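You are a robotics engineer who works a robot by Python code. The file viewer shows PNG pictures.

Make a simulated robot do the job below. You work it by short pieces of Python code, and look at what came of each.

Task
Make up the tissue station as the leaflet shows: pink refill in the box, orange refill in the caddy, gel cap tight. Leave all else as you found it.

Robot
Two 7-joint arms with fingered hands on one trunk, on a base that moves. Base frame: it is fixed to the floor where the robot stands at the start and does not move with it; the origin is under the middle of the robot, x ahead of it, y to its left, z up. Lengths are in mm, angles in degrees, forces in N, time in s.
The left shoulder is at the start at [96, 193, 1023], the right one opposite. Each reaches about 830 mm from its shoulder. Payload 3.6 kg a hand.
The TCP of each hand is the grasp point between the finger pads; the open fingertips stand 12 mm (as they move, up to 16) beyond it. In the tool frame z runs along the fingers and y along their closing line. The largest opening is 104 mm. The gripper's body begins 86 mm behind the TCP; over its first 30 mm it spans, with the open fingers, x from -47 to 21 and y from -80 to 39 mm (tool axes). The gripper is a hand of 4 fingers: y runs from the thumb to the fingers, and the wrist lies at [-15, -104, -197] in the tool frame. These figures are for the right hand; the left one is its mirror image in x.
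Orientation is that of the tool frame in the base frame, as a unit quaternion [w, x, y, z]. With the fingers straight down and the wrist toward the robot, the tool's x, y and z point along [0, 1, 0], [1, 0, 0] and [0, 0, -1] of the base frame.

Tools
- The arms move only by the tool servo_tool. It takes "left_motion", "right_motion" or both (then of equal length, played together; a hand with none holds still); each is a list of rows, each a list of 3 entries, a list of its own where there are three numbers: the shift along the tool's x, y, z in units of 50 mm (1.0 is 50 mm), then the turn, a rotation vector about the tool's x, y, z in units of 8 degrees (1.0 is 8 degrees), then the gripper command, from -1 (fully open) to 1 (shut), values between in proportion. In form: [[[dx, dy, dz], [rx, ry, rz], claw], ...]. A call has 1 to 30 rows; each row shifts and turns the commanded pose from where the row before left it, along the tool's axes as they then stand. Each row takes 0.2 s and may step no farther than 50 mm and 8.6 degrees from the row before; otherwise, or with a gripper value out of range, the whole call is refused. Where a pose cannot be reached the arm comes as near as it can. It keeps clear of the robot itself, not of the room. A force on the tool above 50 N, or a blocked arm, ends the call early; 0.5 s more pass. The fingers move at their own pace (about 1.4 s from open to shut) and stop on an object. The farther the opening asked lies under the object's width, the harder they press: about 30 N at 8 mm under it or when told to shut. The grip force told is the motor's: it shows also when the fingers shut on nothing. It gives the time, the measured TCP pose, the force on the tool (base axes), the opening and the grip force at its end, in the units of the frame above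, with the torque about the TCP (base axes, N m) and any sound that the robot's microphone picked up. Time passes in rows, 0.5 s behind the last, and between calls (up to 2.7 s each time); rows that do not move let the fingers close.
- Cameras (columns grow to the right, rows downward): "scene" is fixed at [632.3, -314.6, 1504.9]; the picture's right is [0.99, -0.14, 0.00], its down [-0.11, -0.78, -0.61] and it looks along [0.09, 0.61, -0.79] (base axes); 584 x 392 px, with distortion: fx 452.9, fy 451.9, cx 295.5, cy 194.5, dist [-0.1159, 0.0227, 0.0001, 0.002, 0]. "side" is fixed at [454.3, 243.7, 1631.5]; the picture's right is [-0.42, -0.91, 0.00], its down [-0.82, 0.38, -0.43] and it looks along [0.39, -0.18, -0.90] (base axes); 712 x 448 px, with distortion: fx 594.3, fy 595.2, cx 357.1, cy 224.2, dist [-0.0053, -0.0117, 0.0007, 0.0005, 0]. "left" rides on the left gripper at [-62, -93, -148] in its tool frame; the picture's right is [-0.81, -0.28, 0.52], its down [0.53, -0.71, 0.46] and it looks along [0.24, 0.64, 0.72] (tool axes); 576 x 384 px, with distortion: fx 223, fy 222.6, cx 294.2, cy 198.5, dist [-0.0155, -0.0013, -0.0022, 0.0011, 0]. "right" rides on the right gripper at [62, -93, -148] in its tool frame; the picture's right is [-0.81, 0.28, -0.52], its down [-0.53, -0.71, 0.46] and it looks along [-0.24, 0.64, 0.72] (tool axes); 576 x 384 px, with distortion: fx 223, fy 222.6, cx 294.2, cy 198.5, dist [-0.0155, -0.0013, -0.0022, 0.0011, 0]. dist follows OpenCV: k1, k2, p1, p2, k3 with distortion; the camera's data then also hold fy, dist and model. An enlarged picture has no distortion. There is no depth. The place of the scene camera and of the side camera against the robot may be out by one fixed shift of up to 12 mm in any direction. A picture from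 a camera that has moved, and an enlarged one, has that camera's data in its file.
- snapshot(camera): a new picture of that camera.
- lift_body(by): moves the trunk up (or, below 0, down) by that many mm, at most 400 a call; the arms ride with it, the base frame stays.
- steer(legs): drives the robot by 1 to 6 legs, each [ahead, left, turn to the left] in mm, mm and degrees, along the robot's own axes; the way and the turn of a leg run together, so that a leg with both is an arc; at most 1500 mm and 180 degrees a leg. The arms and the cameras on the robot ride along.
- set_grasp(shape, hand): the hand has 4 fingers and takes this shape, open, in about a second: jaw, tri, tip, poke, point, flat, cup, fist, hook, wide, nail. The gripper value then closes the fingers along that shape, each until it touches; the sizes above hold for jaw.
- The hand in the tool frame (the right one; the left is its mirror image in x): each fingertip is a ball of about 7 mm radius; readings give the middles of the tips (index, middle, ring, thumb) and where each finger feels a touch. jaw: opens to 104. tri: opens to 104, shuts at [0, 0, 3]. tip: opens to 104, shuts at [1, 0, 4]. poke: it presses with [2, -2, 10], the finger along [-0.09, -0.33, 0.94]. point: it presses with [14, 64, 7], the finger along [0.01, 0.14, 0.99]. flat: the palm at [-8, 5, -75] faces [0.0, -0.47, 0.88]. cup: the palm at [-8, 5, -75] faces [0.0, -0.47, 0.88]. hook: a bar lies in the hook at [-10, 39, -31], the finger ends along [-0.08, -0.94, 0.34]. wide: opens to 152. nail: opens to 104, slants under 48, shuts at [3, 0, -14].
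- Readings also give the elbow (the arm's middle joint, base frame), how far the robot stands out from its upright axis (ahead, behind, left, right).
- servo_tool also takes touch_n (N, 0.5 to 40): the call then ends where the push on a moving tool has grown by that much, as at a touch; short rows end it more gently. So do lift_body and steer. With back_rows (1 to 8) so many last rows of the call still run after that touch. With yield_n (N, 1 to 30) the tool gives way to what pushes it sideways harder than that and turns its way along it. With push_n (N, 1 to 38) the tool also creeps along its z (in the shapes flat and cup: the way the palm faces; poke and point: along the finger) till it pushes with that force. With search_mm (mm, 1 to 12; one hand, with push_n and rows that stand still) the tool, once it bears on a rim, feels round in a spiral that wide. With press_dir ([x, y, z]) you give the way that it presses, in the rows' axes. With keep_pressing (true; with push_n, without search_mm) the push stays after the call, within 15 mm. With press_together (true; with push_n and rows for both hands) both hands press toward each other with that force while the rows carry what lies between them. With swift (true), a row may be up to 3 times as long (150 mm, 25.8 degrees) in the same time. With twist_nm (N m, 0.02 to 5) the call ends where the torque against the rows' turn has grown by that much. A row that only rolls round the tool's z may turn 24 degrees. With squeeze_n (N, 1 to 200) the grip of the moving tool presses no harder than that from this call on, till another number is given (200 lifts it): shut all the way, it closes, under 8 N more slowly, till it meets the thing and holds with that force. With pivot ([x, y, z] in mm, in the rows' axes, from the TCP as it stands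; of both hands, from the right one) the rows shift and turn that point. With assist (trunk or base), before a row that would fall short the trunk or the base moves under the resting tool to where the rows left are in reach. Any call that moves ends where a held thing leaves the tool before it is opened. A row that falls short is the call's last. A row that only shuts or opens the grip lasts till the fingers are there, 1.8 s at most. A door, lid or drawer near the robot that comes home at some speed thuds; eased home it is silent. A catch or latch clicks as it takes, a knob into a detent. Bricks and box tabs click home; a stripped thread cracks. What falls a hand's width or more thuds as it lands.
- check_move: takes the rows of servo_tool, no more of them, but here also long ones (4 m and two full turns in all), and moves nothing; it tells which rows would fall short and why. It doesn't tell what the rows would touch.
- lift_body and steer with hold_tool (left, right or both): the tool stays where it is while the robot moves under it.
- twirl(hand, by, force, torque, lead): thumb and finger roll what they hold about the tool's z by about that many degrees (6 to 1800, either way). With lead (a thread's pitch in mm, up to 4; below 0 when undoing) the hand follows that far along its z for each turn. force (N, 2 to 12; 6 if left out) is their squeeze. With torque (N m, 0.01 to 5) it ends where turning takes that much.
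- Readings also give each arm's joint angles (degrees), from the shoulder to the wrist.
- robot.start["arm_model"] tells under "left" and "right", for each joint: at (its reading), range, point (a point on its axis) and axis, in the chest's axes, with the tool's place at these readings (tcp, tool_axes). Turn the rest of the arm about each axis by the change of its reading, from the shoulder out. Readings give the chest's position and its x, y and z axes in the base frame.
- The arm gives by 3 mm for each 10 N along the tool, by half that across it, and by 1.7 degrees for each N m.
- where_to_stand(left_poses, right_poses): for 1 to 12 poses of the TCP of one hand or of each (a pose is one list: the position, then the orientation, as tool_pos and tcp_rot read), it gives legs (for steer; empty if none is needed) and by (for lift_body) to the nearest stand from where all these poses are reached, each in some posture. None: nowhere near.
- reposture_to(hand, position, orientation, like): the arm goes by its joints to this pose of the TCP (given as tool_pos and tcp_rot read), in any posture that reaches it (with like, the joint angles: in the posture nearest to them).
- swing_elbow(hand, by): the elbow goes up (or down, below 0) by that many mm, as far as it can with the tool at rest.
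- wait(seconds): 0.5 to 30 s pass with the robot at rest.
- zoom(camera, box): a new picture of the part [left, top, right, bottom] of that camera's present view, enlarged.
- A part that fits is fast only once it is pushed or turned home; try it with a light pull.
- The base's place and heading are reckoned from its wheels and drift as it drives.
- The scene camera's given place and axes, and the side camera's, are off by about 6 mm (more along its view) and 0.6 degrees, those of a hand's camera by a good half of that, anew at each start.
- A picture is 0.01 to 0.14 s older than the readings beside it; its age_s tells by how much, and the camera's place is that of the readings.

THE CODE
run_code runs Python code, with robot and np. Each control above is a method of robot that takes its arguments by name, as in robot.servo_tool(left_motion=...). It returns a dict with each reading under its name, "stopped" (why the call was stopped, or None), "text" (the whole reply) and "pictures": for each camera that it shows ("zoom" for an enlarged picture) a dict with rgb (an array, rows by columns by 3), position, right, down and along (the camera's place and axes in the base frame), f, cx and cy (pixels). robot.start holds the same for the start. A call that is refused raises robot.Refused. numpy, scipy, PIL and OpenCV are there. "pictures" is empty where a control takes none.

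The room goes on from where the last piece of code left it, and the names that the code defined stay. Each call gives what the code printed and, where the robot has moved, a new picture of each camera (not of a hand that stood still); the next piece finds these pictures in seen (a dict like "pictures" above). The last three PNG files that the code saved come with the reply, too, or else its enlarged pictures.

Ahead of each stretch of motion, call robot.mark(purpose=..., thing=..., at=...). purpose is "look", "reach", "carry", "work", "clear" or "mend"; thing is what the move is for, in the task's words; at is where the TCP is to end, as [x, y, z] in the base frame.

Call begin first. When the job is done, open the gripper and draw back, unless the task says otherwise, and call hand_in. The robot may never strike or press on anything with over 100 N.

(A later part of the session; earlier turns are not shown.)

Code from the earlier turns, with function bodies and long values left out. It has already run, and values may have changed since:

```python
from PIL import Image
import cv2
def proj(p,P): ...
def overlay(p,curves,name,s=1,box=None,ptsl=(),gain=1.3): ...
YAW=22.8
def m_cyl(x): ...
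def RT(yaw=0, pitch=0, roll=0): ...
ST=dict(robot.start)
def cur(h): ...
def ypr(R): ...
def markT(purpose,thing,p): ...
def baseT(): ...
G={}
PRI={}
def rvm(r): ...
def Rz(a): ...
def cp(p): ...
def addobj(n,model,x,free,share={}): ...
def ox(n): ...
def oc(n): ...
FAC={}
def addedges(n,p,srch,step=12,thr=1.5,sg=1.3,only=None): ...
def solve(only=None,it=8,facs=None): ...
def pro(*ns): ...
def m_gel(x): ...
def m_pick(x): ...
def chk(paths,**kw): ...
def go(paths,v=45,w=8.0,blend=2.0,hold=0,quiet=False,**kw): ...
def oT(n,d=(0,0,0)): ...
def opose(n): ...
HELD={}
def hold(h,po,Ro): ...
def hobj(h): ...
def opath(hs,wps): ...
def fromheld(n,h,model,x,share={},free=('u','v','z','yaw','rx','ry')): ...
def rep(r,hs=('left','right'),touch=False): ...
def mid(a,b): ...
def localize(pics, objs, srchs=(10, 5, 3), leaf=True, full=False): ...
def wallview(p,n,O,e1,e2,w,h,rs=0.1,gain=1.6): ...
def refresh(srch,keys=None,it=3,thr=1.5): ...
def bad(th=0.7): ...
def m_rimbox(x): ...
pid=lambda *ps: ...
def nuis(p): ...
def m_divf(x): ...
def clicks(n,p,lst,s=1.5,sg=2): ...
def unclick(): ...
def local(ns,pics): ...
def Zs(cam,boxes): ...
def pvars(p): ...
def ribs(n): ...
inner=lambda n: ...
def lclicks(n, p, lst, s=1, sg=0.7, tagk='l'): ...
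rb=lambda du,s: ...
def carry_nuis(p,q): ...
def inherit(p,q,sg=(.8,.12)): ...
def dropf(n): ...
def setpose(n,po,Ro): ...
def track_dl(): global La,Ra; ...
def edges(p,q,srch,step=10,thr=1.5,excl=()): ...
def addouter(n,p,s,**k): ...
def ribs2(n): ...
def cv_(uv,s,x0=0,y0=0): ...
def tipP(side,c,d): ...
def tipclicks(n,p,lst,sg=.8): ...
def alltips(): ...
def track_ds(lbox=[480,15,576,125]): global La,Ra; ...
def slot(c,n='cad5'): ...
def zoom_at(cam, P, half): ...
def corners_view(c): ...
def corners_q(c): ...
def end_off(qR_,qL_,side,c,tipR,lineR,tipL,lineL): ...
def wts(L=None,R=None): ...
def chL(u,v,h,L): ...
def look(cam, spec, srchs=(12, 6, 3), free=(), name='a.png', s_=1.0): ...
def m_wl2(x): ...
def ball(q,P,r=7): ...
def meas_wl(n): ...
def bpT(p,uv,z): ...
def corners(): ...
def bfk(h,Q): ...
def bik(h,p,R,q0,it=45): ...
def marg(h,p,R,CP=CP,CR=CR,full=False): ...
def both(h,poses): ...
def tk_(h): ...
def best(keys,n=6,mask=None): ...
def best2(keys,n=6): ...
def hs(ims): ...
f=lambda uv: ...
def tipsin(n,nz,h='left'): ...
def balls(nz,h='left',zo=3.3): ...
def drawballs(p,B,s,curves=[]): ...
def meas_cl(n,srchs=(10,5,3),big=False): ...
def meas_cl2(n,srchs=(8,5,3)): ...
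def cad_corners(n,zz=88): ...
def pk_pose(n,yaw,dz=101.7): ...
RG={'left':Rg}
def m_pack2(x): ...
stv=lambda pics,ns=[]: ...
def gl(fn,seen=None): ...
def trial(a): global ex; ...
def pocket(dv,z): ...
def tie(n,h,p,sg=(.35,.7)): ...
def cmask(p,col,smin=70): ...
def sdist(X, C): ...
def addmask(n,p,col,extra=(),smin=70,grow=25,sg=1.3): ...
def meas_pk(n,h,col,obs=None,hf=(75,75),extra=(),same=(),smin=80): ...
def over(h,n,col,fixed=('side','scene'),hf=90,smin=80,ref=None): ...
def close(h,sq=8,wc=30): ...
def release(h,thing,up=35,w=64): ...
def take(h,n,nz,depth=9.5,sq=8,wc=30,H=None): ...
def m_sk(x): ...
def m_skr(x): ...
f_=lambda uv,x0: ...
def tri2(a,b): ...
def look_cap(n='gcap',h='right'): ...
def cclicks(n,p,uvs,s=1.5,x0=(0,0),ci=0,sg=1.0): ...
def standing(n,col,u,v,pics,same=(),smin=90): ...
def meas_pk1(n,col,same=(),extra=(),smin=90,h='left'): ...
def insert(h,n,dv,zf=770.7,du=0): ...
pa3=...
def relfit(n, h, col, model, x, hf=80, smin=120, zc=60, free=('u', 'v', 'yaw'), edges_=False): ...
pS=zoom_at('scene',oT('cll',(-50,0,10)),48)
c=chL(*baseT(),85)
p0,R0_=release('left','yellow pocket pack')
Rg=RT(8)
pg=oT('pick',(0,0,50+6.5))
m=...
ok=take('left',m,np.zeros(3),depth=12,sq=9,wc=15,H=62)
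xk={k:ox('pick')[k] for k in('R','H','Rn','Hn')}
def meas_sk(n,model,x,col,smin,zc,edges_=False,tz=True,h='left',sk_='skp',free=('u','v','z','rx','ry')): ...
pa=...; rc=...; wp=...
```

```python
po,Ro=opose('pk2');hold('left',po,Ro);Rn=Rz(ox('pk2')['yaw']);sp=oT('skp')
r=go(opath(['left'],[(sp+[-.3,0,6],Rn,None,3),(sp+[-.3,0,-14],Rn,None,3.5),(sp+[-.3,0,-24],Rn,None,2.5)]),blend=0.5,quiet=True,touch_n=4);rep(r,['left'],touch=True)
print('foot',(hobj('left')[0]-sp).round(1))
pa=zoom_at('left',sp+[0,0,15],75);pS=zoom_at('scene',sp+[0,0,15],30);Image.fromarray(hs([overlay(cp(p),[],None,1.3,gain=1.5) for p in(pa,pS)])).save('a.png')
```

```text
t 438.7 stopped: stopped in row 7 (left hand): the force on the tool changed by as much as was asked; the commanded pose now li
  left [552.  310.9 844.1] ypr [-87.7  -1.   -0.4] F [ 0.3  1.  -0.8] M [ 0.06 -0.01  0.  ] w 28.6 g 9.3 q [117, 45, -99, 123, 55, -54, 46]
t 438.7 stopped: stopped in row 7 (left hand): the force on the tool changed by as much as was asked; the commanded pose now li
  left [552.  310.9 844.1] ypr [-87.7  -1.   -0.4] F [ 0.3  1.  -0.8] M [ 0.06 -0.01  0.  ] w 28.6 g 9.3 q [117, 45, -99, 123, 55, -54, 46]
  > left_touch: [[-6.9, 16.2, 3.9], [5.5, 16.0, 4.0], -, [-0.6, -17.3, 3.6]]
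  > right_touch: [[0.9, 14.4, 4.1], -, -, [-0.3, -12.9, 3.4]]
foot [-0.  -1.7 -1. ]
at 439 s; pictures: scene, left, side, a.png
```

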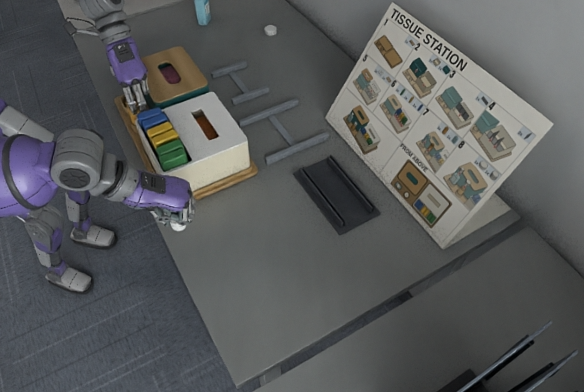

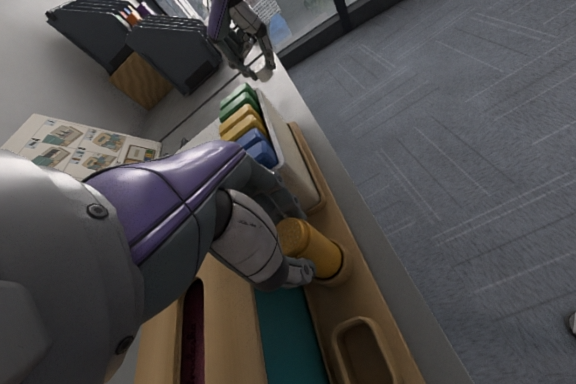

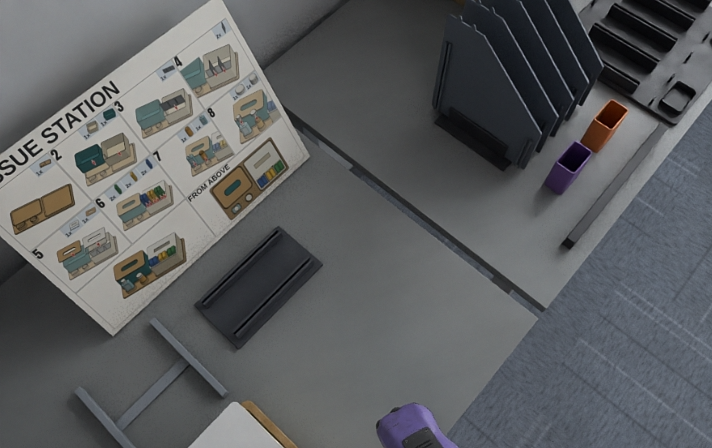

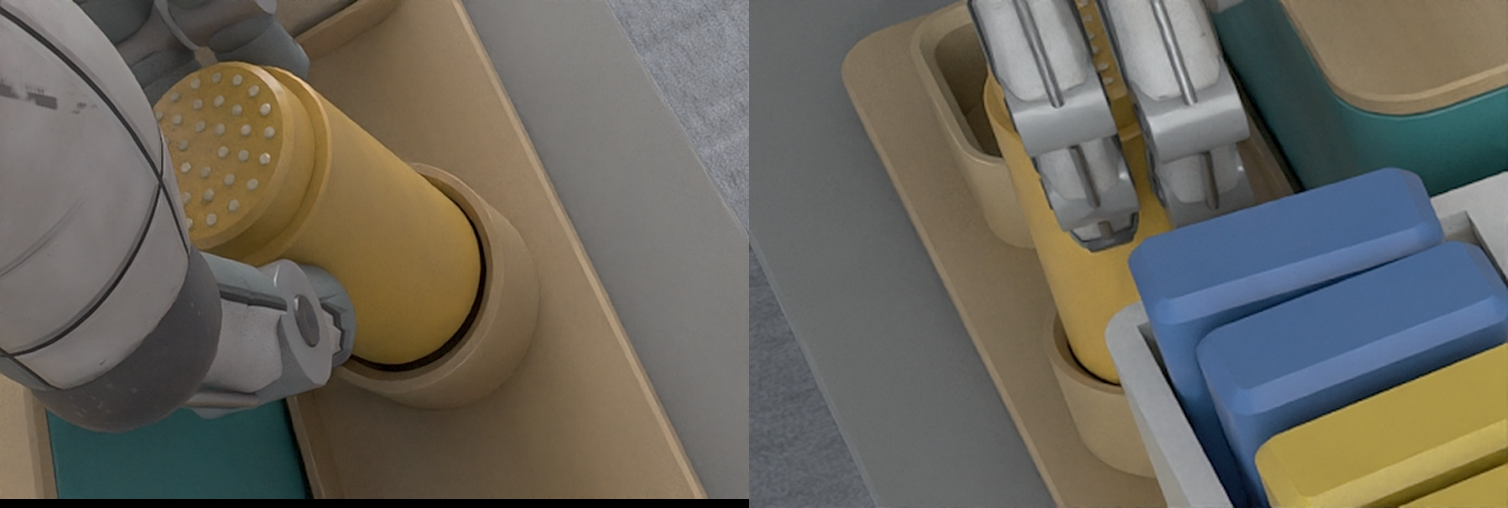

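```python
po,Ro=hobj('left');t=po+[-0.6,1.5,0]
r=go(opath(['left'],[(t+[0,0,-1],Rn,None,1.5),(t+[0,0,-14],Rn,None,3.0),(t+[0,0,-23],Rn,None,2.0)]),blend=0.3,quiet=True,touch_n=6);rep(r,['left'],touch=True)
print('foot',(hobj('left')[0]-sp).round(1))
pa=zoom_at('left',sp+[0,0,15],75);pS=zoom_at('scene',sp+[0,0,15],30);Image.fromarray(hs([overlay(cp(p),[],None,1.3,gain=1.5) for p in(pa,pS)])).save('a.png')
```

```text
t 441.3 stopped: None
  left [551.8 314.6 824.7] ypr [-87.8  -0.8  -0.3] F [-1.7  0.2  3.6] M [-0.04 -0.04 -0.01] w 28.6 g 9.3 q [114, 45, -100, 123, 51, -52, 46]
  > left_touch: [[-7.5, 16.2, 4.5], [6.7, 15.5, 4.0], [35.6, 18.3, -33.8], [-0.5, -18.4, 2.9]]
  > right_touch: [[-0.6, 13.6, 4.3], -, -, [-0.8, -13.2, 3.3]]
foot [ -0.2   1.8 -20.4]
at 441 s; pictures: scene, left, side, a.png
```

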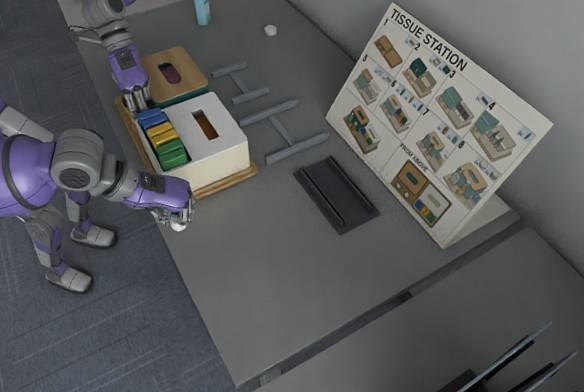

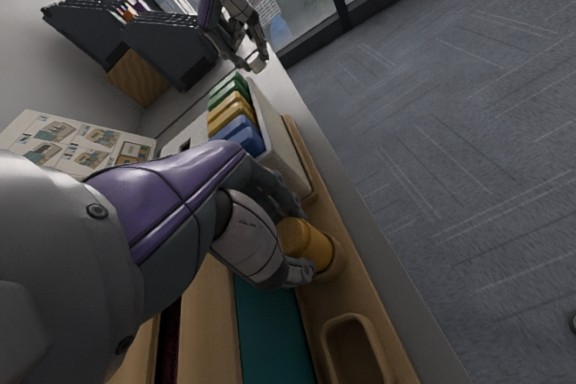

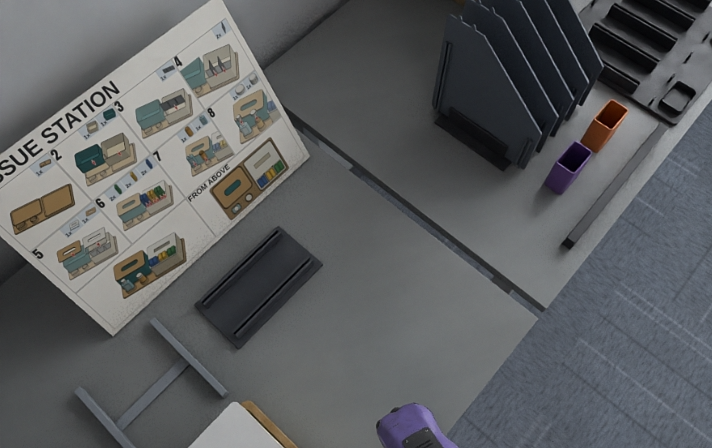

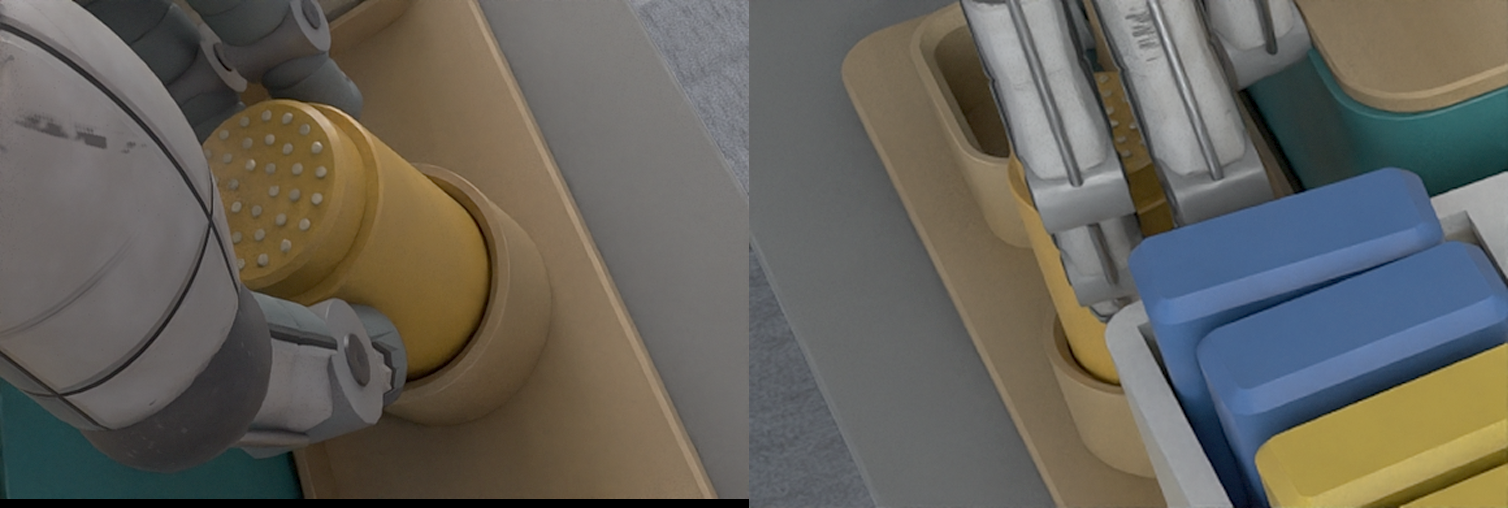

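```python
p0,R0_=release('left','toothpick holder',w=48)
Rg=RT(ox('gel')['yaw']);RG['left']=Rg;pg=oT('gel',(0,0,69+6.5));markT('reach','gel bottle',pg)
wp={'left':[(p0+[-1,0,30],R0_,None,14),(p0+[5,15,80],RT(-80),None,30),((700,500,915),RT(-20),56,45),(pg+[-25,-25,62],Rg,62,45),(pg+[-2,-1,40],Rg,62,18)]}
rc=chk(wp)
if 'every row is in reach' in rc['text']:
    r=go(wp,blend=1.5)
    pa=zoom_at('left',oT('gel',(0,0,55)),80);hsv=cv2.cvtColor(pa['rgb'],cv2.COLOR_RGB2HSV);uv=proj(cp(pa),Rz(YAW)@oT('gel',(-22,-5,30))).ravel().astype(int);print(hsv[uv[1],uv[0]])
    x=ox('gel');m=relfit('gel','left','c',m_gel,x,hf=80,smin=45,zc=55)
```

```text
25 rows; every row is in reach
left fingertips at the last pose, as now bent (base frame): [[560.0, 995.0, 864.0], [543.0, 1001.0, 864.0], [515.0, 969.0, 918.0], [531.0, 938.0, 865.0]]
t 448.7 stopped: None
  left [867.1 677.9 869.2] ypr [47.2 -0.1 -0. ] F [-0.9 -0.6  1. ] M [-0.01  0.    0.02] w 62.5 g 0.0 q [118, 82, -95, 105, 54, -97, 114]
[ 95  73 143]
gel_r67 {'u': '862.7±0.1', 'v': '677.3±0.2', 'yaw': '48.1±0.5', 'z': '758.0±0.4'} [('le', 57, 0.82)]
offset [-3.7 -3.   0.4] [array([ 40.9, -12.5, 102.9]), array([ 41.5,   6.1, 103.4]), array([ -3.1,  22.1, 162.2]), array([-34.6,  -1.8, 105.6])]
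at 449 s; pictures: scene, left, side, b.png
```

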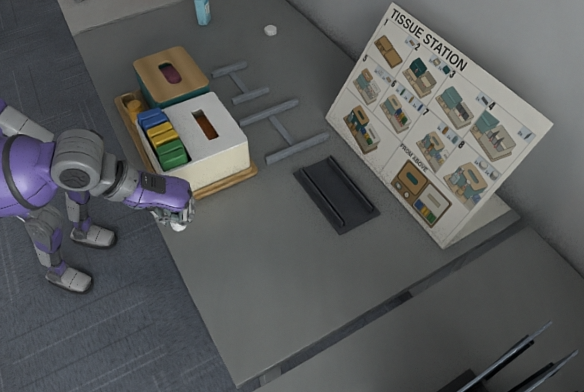

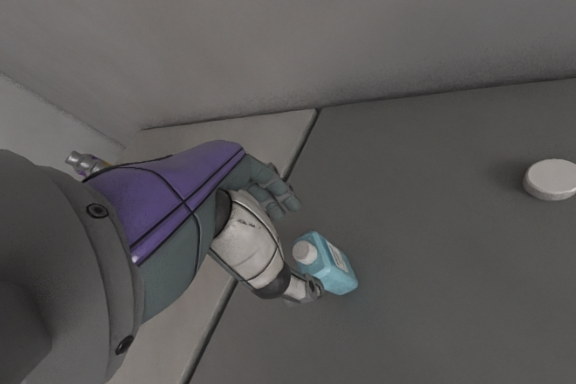

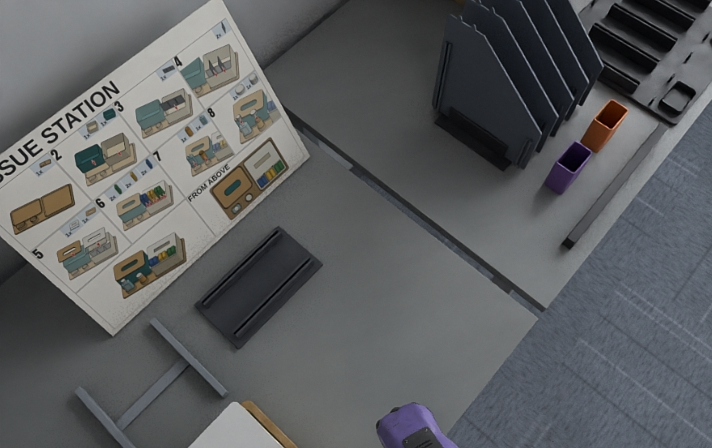

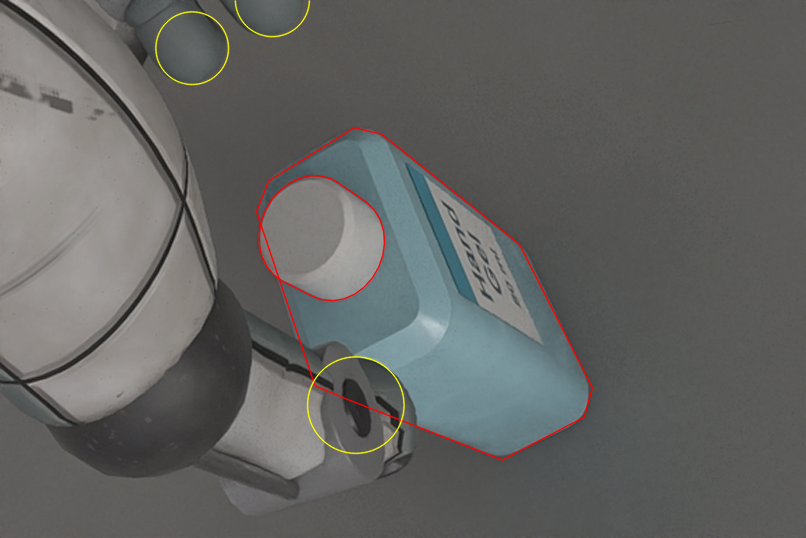

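```python
RG['left']=RT(ox(m)['yaw'])
ok=take('left',m,np.zeros(3),depth=14,sq=14,wc=20,H=83.4)
xg={k:ox('gel')[k] for k in('L','W','H','c','R','Hn')}
if ok and 36<ST['left_width']<47:
    o0,R_=hobj('left');markT('carry','gel bottle',(550,397,843));sg_=oT('skg')
    wp=opath(['left'],[(o0+[0,0,12],R_,None,8),(o0+[-20,-40,80],Rz(25),None,30),((750,510,876),Rz(-20),None,45),((620,410,878),Rz(-72),None,45),(sg_+[-3,-1,84],Rz(-90),None,30),(sg_+[0,0,40],Rz(-90),None,22),(sg_+[1.5,-0.5,11],Rz(-90),None,14)])
    rc=chk(wp)
    if 'every row is in reach' in rc['text']:
        r=go(wp,w=7,blend=2,hold=1,quiet=True);rep(r,['left'],touch=True)
        pa,pb=meas_sk('gel2',m_gel,xg,'c',45,45,sk_='skg',free=('u','v','z','yaw','rx','ry'))
```

```text
t 451.8 stopped: None
  left [864.  676.5 832.7] ypr [48.1 -0.2 -0. ] F [-0.2  0.1 -0.2] M [ 0.02  0.01 -0.01] w 40.4 g 14.1 q [114, 81, -97, 104, 52, -94, 119]
  > left_touch: [[-6.3, 21.9, 4.8], [9.1, 23.6, 2.7], -, [0.0, -23.6, 2.9]]
  > right_touch: [[0.2, 14.2, 3.3], -, -, [-1.8, -13.3, 2.7]]
[[-9.5, 25.9, 3.8], [9.1, 29.0, 3.0], [25.0, -6.4, -61.2], [0.5, -28.2, 2.9]]
26 rows; every row is in reach
left fingertips at the last pose, as now bent (base frame): [[362.0, 558.0, 870.0], [379.0, 563.0, 871.0], [380.0, 601.0, 935.0], [349.0, 611.0, 871.0]]
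t 458.1 stopped: None
  left [549.5 396.9 874.2] ypr [-89.9  -0.4   0.1] F [-0.4 -0.6 -0.4] M [-0.05  0.02 -0.04] w 39.0 g 13.2 q [114, 62, -93, 139, 58, -56, 39]
  > left_touch: [[-7.0, 21.5, 4.0], [7.5, 22.1, 4.3], -, [0.5, -23.7, 2.7]]
  > right_touch: [[0.5, 14.2, 3.3], -, -, [-1.3, -12.2, 3.7]]
gel2 {'u': '550.7±0.1', 'v': '399.1±0.2', 'z': '795.8±0.2', 'yaw': '-89.4±0.4', 'rx': '-0.2±0.2', 'ry': '1.4±0.3'} [('le', 47, 0.64), ('sc', 37, 0.76)]
[-2.4  1.1 -1.3] foot to socket [1.  1.6 7.3]
at 458 s; pictures: scene, left, side, a.png
```

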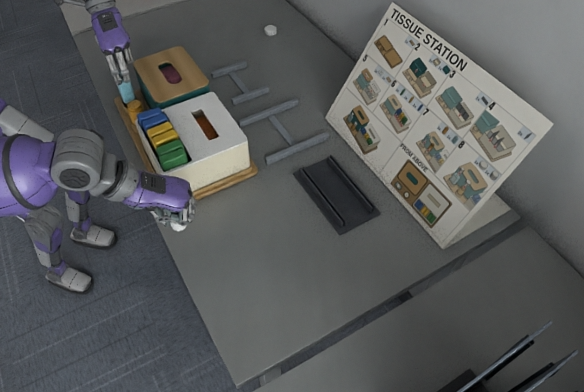

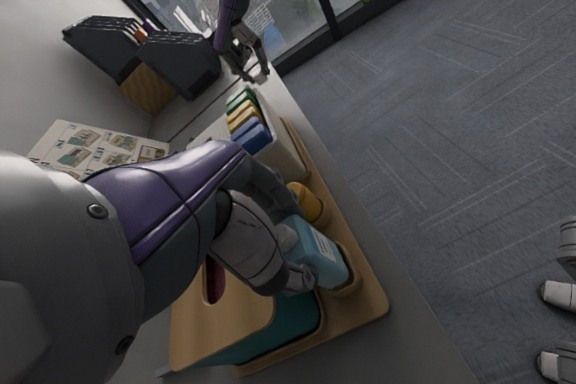

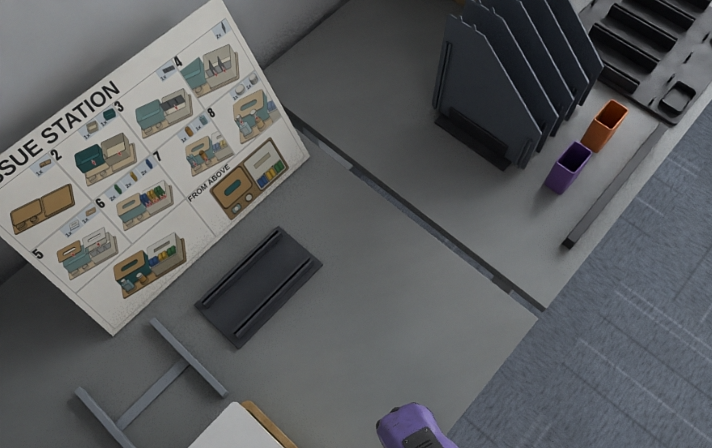

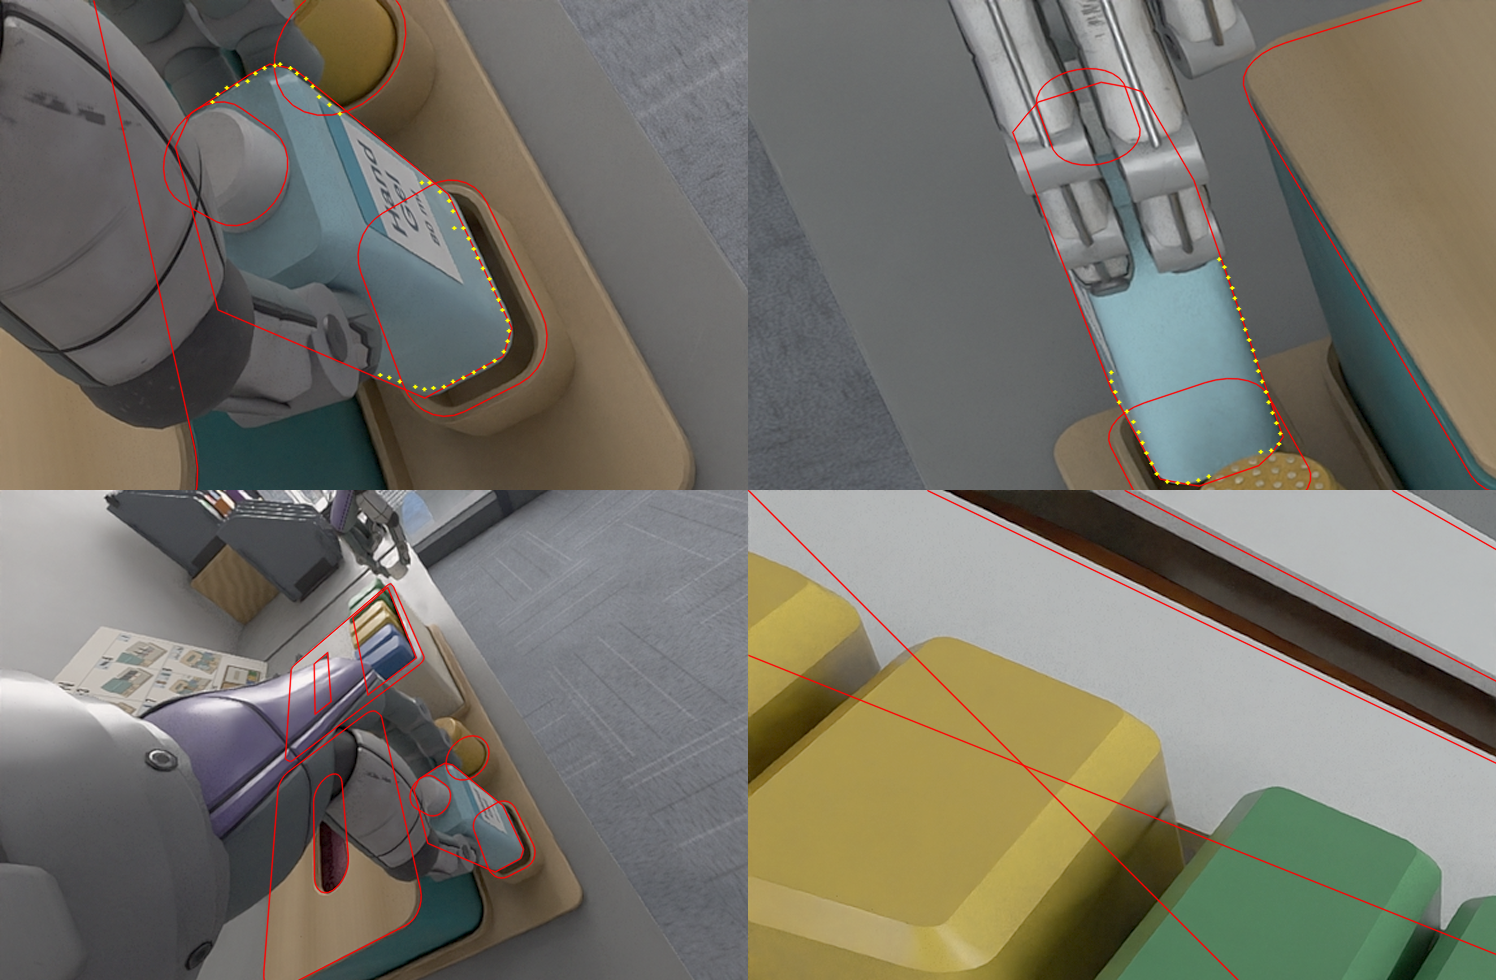

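```python
po,Ro=opose('gel2');hold('left',po,Ro);Rn=Rz(-90)@rvm(np.radians([0,0.4,0]));d=np.array([0.2,0.6,0])
r=go(opath(['left'],[(sg_+d+[0,0,2],Rn,None,2.5),(sg_+d+[0,0,-14],Rn,None,3),(sg_+d+[0,0,-24],Rn,None,2.2)]),blend=0.3,quiet=True,touch_n=6);rep(r,['left'],touch=True)
print('foot',(hobj('left')[0]-sg_).round(1))
pa=zoom_at('left',sg_+[0,0,15],75);pS=zoom_at('scene',sg_+[0,0,15],30);Image.fromarray(hs([overlay(cp(p),[],None,1.3,gain=1.5) for p in(pa,pS)])).save('a.png')
```

```text
t 461.0 stopped: None
  left [548.3 397.5 843. ] ypr [-90.5   0.5   0.5] F [0.7 0.1 1.9] M [ 0.04 -0.04  0.02] w 39.2 g 14.0 q [111, 62, -96, 138, 51, -53, 40]
  > left_touch: [[-6.5, 20.5, 4.1], [7.7, 21.6, 2.7], -, [-0.1, -23.7, 3.0]]
  > right_touch: [[0.0, 14.6, 4.0], -, -, [-1.2, -13.1, 2.7]]
foot [  0.3   0.9 -23.9]
at 461 s; pictures: scene, left, side, a.png
```

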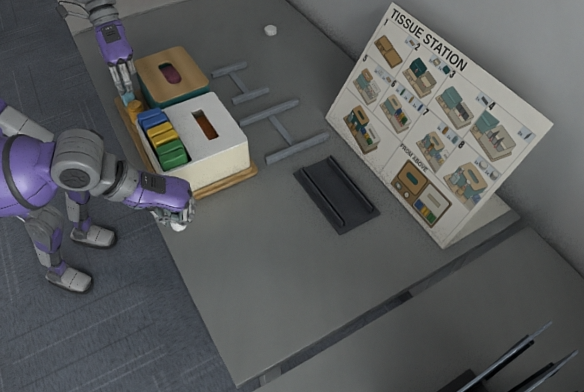

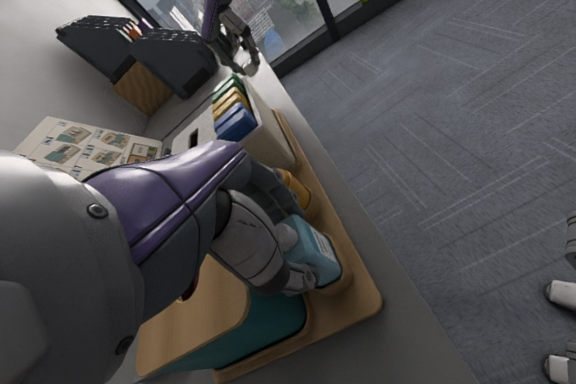

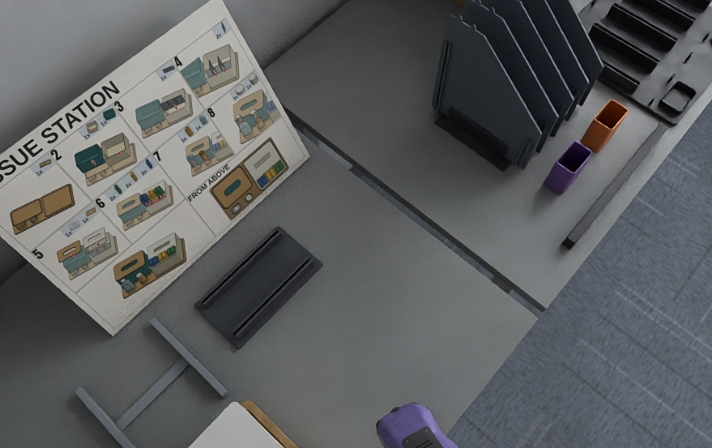

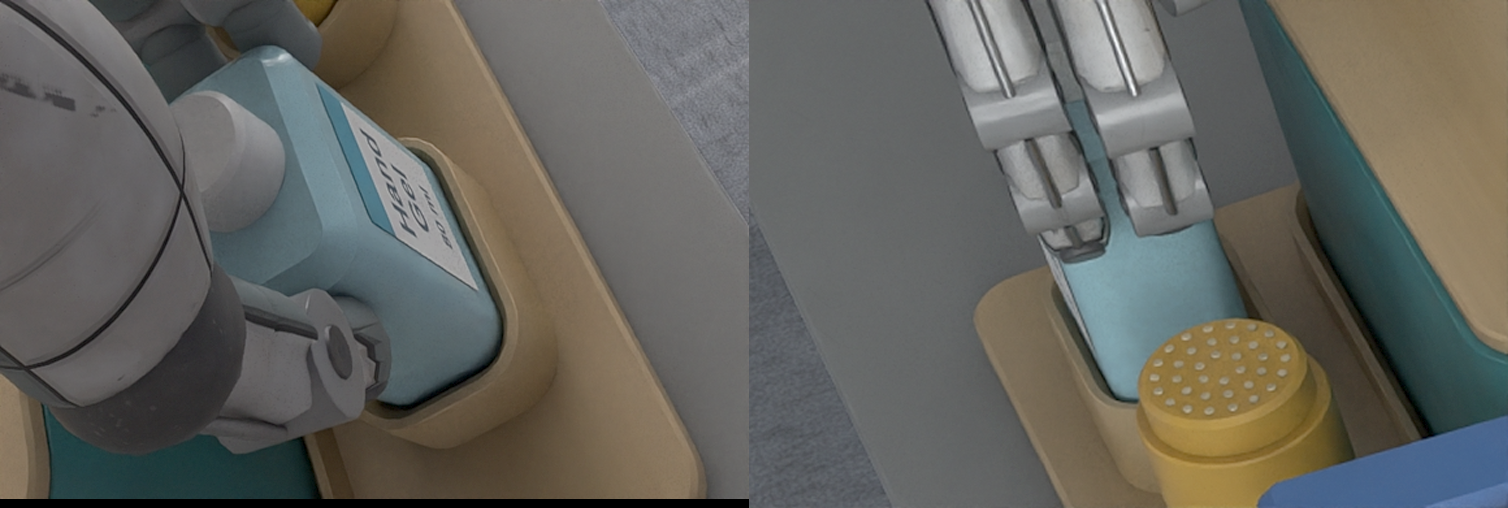

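```python
c=chL(*baseT(),85)
for y in(-90,-60,-30,0,30,45,60,90):
    m_,Q,P=marg('right',(550,397.5,875),RT(y),c[0][None],c[1][None],True);print(y,m_.round(),Q.round(),(c[0]+c[1]@P[0,3]).round())
p0,R0_=release('left','gel bottle',w=58)
r=go({'left':[(p0+[0,0,45],R0_,None,15)]},blend=0.5,quiet=True);rep(r,['left'],touch=True)
pa=zoom_at('left',(550,370,830),90);pa2=zoom_at('left',(600,290,850),250);pa2['pid']=pa['pid'];pS=zoom_at('scene',(550,360,835),32)
for s in (10,5,3): addedges('cll',pa2,s);addedges('wll',pa2,s);solve(local([],[pa]),it=3)
addobj('gelf',m_gel,dict(xg,u=550,v=397.7,z=767.5,yaw=-90,rx=0,ry=0),['u','v','z','yaw']);PRI['gelf.z']=(767.5,1)
addobj('pkf',m_pick,dict(xk,u=550.2,v=314.8,z=767.5,yaw=0,rx=0,ry=0),['u','v','z']);PRI['pkf.z']=(767.5,1)
Image.fromarray(hs([overlay(cp(p),oc('gelf')+oc('pkf'),None,1.5,gain=1.5) for p in(pa,pS)])).save('a.png');GP=[pa,pS]
```

```text
-90 [11.] [[ 140.  -12. -109.  101.   89.  -99.  156.]] [ 391.  279. 1187.]
-60 [20.] [[ 136.   -3. -106.  114.   69.  -95.  135.]] [ 370.  233. 1170.]
-30 [20.] [[ 127.    9. -100.  124.   53.  -88.  105.]] [ 331.  179. 1126.]
0 [24.] [[113.  20. -88. 125.  50. -76.  64.]] [ 281.  145. 1057.]
30 [31.] [[107.  24. -81. 118.  67. -64.  21.]] [ 258.  137. 1032.]
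45 [36.] [[107.  24. -79. 113.  80. -62.  -2.]] [ 260.  138. 1031.]
60 [39.] [[107.  21. -78. 106.  92. -65. -23.]] [ 270.  144. 1029.]
90 [36.] [[109.  13. -78.  91. 108. -79. -59.]] [ 307.  167. 1037.]
t 463.7 stopped: None
  left [549.2 395.9 889.6] ypr [-90.4   0.5   0.8] F [-0.9  0.2  0.3] M [ 0.   -0.07  0.02] w 58.5 g 0.1 q [116, 62, -92, 140, 61, -57, 38]
  > right_touch: [[0.3, 13.9, 2.8], -, -, [-1.0, -12.6, 3.1]]
at 464 s; pictures: scene, left, side, a.png
```

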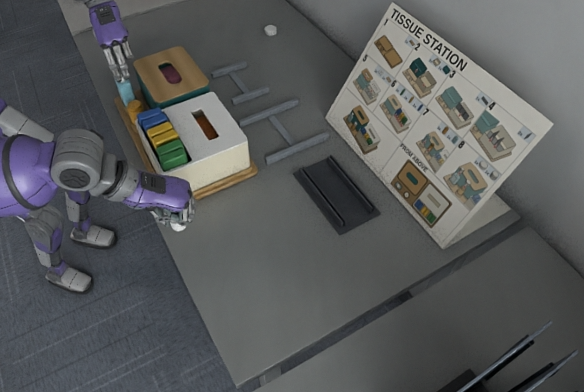

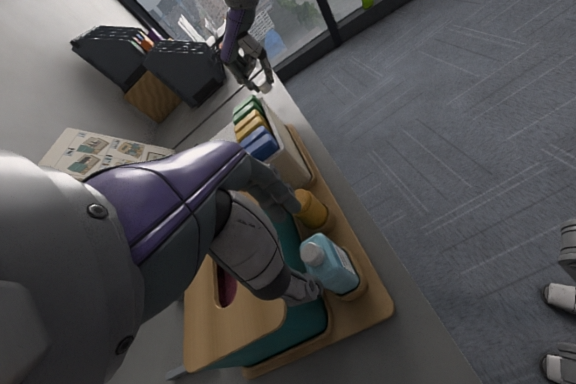

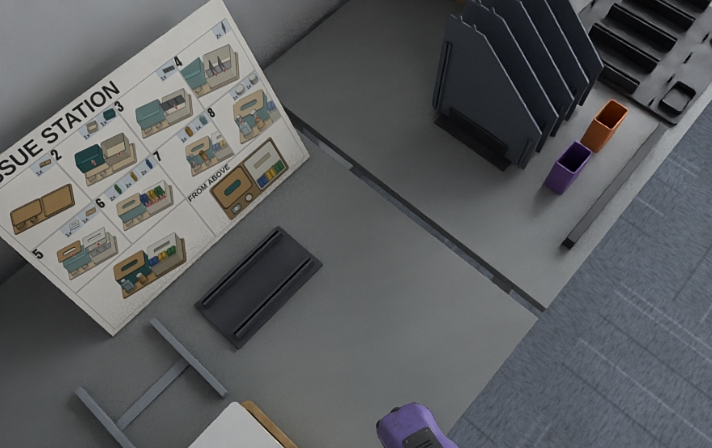

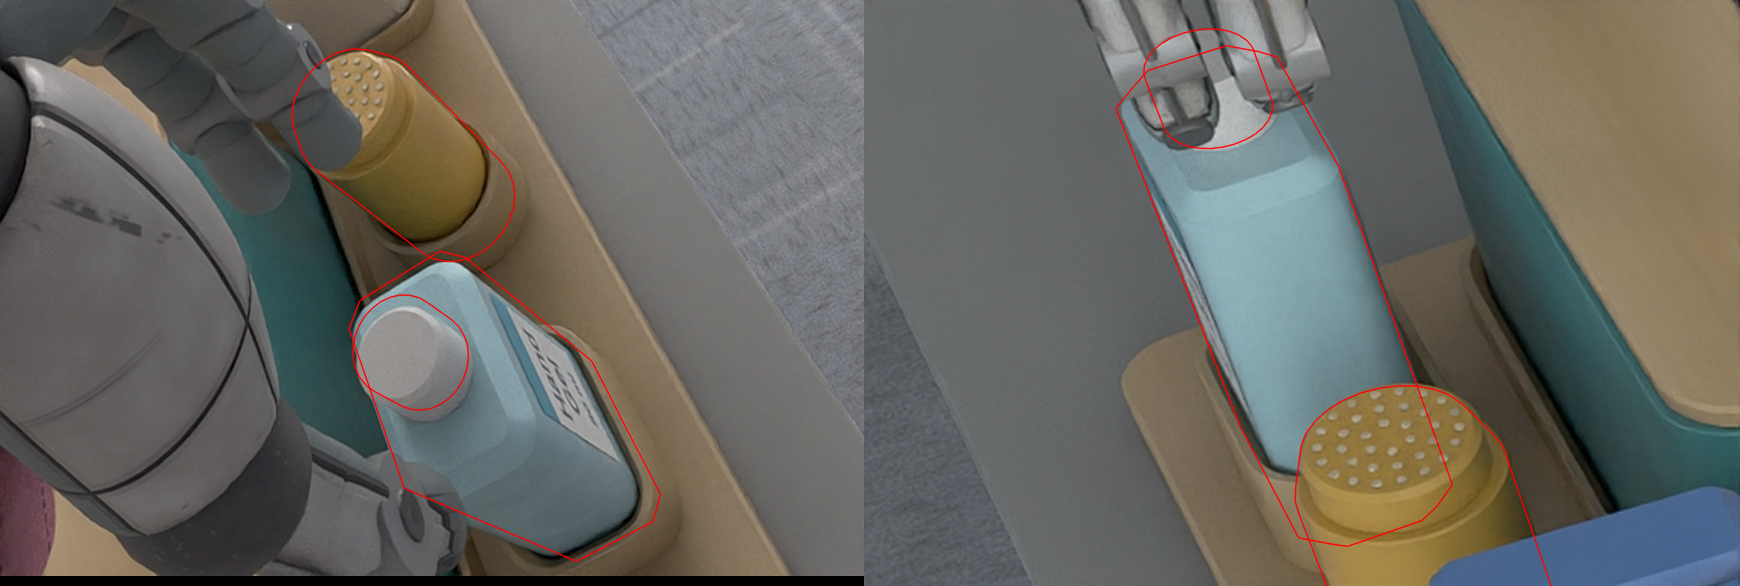

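```python
G['gelf.v']+=2
Rg=RT(-20);RG['left']=Rg;pg=oT('pcap',(0,0,8.3+6.5));markT('reach','toothpick holder cap',pg)
pl,_=cur('left');pr,_=cur('right')
wp={'left':[(pl+[10,0,22],RT(-88),None,25),((760,450,905),RT(-55),None,45),(pg+[-45,-15,70],Rg,54,45),(pg+[-3,0,28],Rg,52,20)],
    'right':[(pr+[-5,0,30],RT(-20),None),((505,60,925),RT(5),None),((525,290,925),RT(45),None),((540,365,915),RT(50),None)]}
rc=chk(wp)
if 'every row is in reach' in rc['text']:
    r=go(wp,blend=2)
    x=ox('pcap');m=relfit('pcap','left','o',m_cyl,x,hf=70,zc=7,free=('u','v'),edges_=True)
```

```text
16 rows; every row is in reach
left fingertips at the last pose, as now bent (base frame): [[771.0, 874.0, 793.0], [771.0, 891.0, 793.0], [727.0, 905.0, 852.0], [697.0, 878.0, 794.0]]
right fingertips at the last pose, as now bent (base frame): [[369.0, 569.0, 909.0], [370.0, 547.0, 971.0], [386.0, 541.0, 979.0], [359.0, 535.0, 910.0]]
t 467.3 stopped: None
  left [1011.1  521.7  796.3] ypr [-20.2  -0.4  -0.2] F [-0.4  0.1  0.5] M [ 0.04 -0.03  0.02] w 52.3 g 0.0 q [109, 56, -93, 54, 74, -41, 32]
  right [539.  364.3 914.1] ypr [50.   0.1  0.1] F [-0.1 -0.3 -0.6] M [ 0.   -0.04  0.  ] w 19.4 g 6.6 q [96, 23, -60, 111, 82, -79, -14]
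pcap_r71 {'u': '1009.2±0.3', 'v': '523.2±0.1', 'z': '757.2±0.4'} [('le', 40, 0.9)]
offset [-3.4  1.2 -0.4] [array([ 29.6, -22. ,  31.1]), array([37.3, -5.3, 32.1]), array([ 5. , 24.6, 90.4]), array([-30.5,   9.9,  33. ])]
at 467 s; pictures: scene, right, left, side, b.png
```

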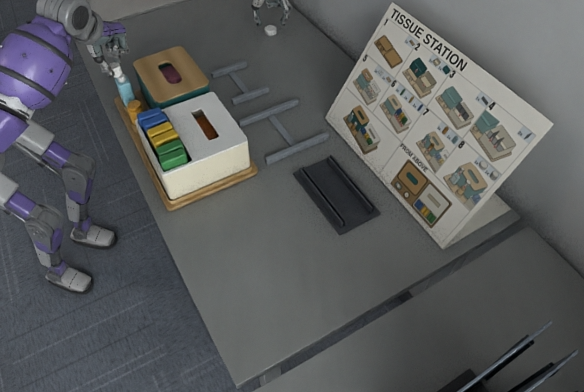

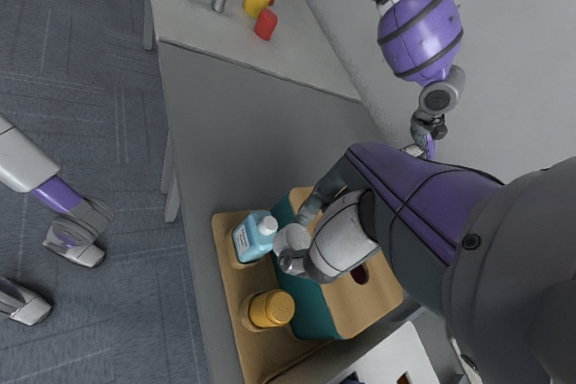

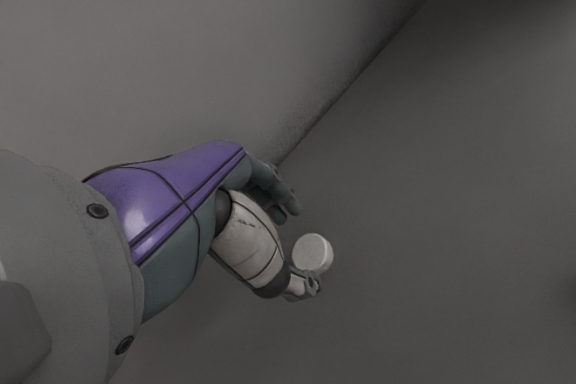

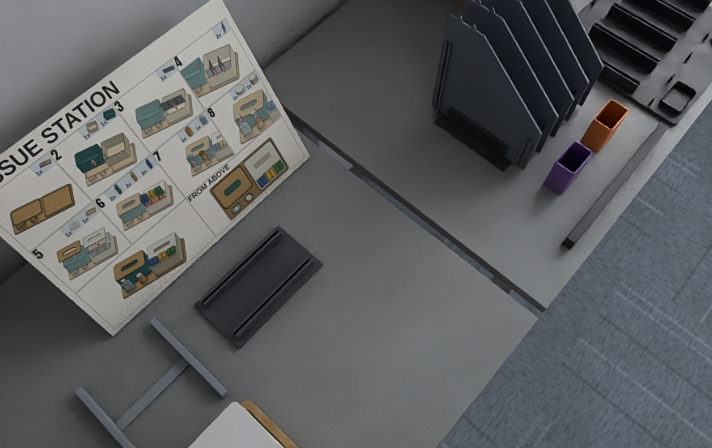

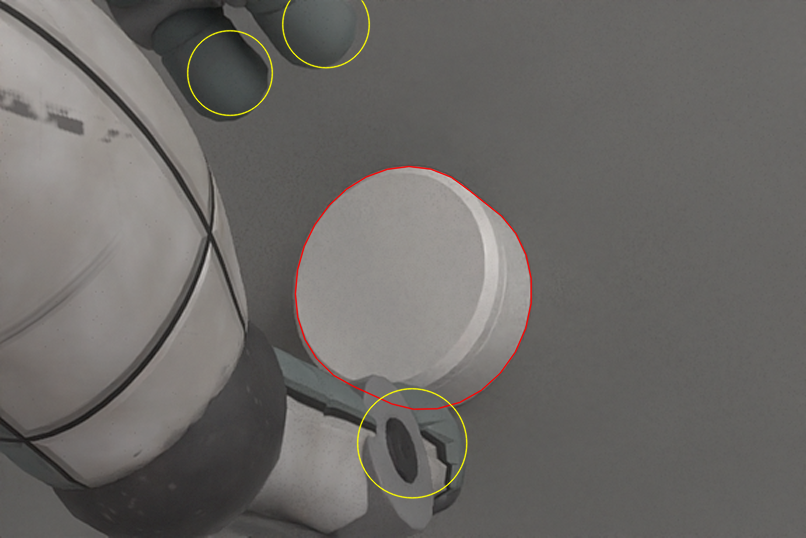

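```python
pa=zoom_at('right',(550,360,835),95);pa2=zoom_at('right',(620,300,850),200);pa2['pid']=pa['pid'];pS=zoom_at('scene',(550,370,850),34)
for s in (10,5,3): addedges('cll',pa2,s);addedges('wll',pa2,s);solve(local([],[pa]),it=3)
GP2=[pa,pS]
Image.fromarray(hs([overlay(cp(p),oc('gelf')+oc('pkf')+oc('skg')+oc('skp'),None,1.5,gain=1.5) for p in(pa,pS)])).save('b.png');print(nuis(pa).round(1))
h='left';po,Ro=opose(m);T=np.array(tipsin(m,np.zeros(3),h));c=(T[0]+T[1])/4+T[3]/2;p0,_=cur(h);pt=p0+np.array([0,0,8.4])-c
r=go({h:[(pt+[0,0,9],RG[h],None,7),(pt,RG[h],None,3)]},blend=0.5,quiet=True,touch_n=3);rep(r,[h],touch=True)
if abs(cur(h)[0][2]-pt[2])<2.5:
    close(h,10,15);hold(h,po,Ro);print(HELD[h][0])
    if 25<ST['left_width']<37:
        p0,R0_=cur(h);markT('carry','toothpick holder cap',(550,315,845))
        wp={h:[(p0+[0,0,12],R0_,None,8),(p0+[-70,10,70],RT(-35),None,35),((730,555,870),RT(-85),None,45)]}
        rc=chk(wp)
        if 'every row is in reach' in rc['text']: r=go(wp,blend=2,quiet=True);rep(r,[h],touch=True)
```

```text
[-3.4  1.3 -2.3]
t 468.8 stopped: None
  left [1008.2  521.9  773. ] ypr [-20.3  -0.   -0.2] F [ 0.1 -0.1 -0.1] M [0.01 0.01 0.01] w 52.3 g 0.0 q [106, 56, -93, 53, 73, -38, 33]
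  > right_touch: [[1.4, 15.4, 4.8], -, -, [0.2, -12.3, 4.4]]
t 470.1 stopped: None
  left [1008.4  522.   773.4] ypr [-20.3   0.2  -0.2] F [0.2 0.6 0.1] M [-0.03 -0.01  0.01] w 28.0 g 9.5 q [106, 56, -93, 53, 73, -38, 33]
  > left_touch: [[-6.9, 15.7, 3.8], [7.4, 15.9, 4.2], -, [-0.3, -17.9, 2.4]]
  > right_touch: [[0.7, 14.0, 5.1], -, -, [-0.2, -13.4, 3.4]]
[[-9.6, 19.8, 3.8], [8.6, 20.8, 3.9], [25.5, -7.1, -60.0], [-0.8, -22.3, 3.2]]
[ 1.45032152  0.2885331  16.21020945]
13 rows; every row is in reach
left fingertips at the last pose, as now bent (base frame): [[466.0, 779.0, 865.0], [483.0, 786.0, 865.0], [483.0, 818.0, 929.0], [454.0, 821.0, 866.0]]
t 473.2 stopped: None
  left [730.  553.1 871. ] ypr [-84.7   0.1   0.3] F [ 0.1  1.  -0.4] M [ 0.   -0.02 -0.03] w 27.6 g 10.0 q [112, 94, -91, 119, 99, -46, -23]
  > left_touch: [[-7.6, 15.6, 4.5], [7.3, 15.5, 3.5], -, [-1.0, -18.6, 3.7]]
  > right_touch: [[0.3, 13.8, 4.5], -, -, [0.3, -13.2, 3.7]]
at 473 s; pictures: scene, left, side, b.png
```

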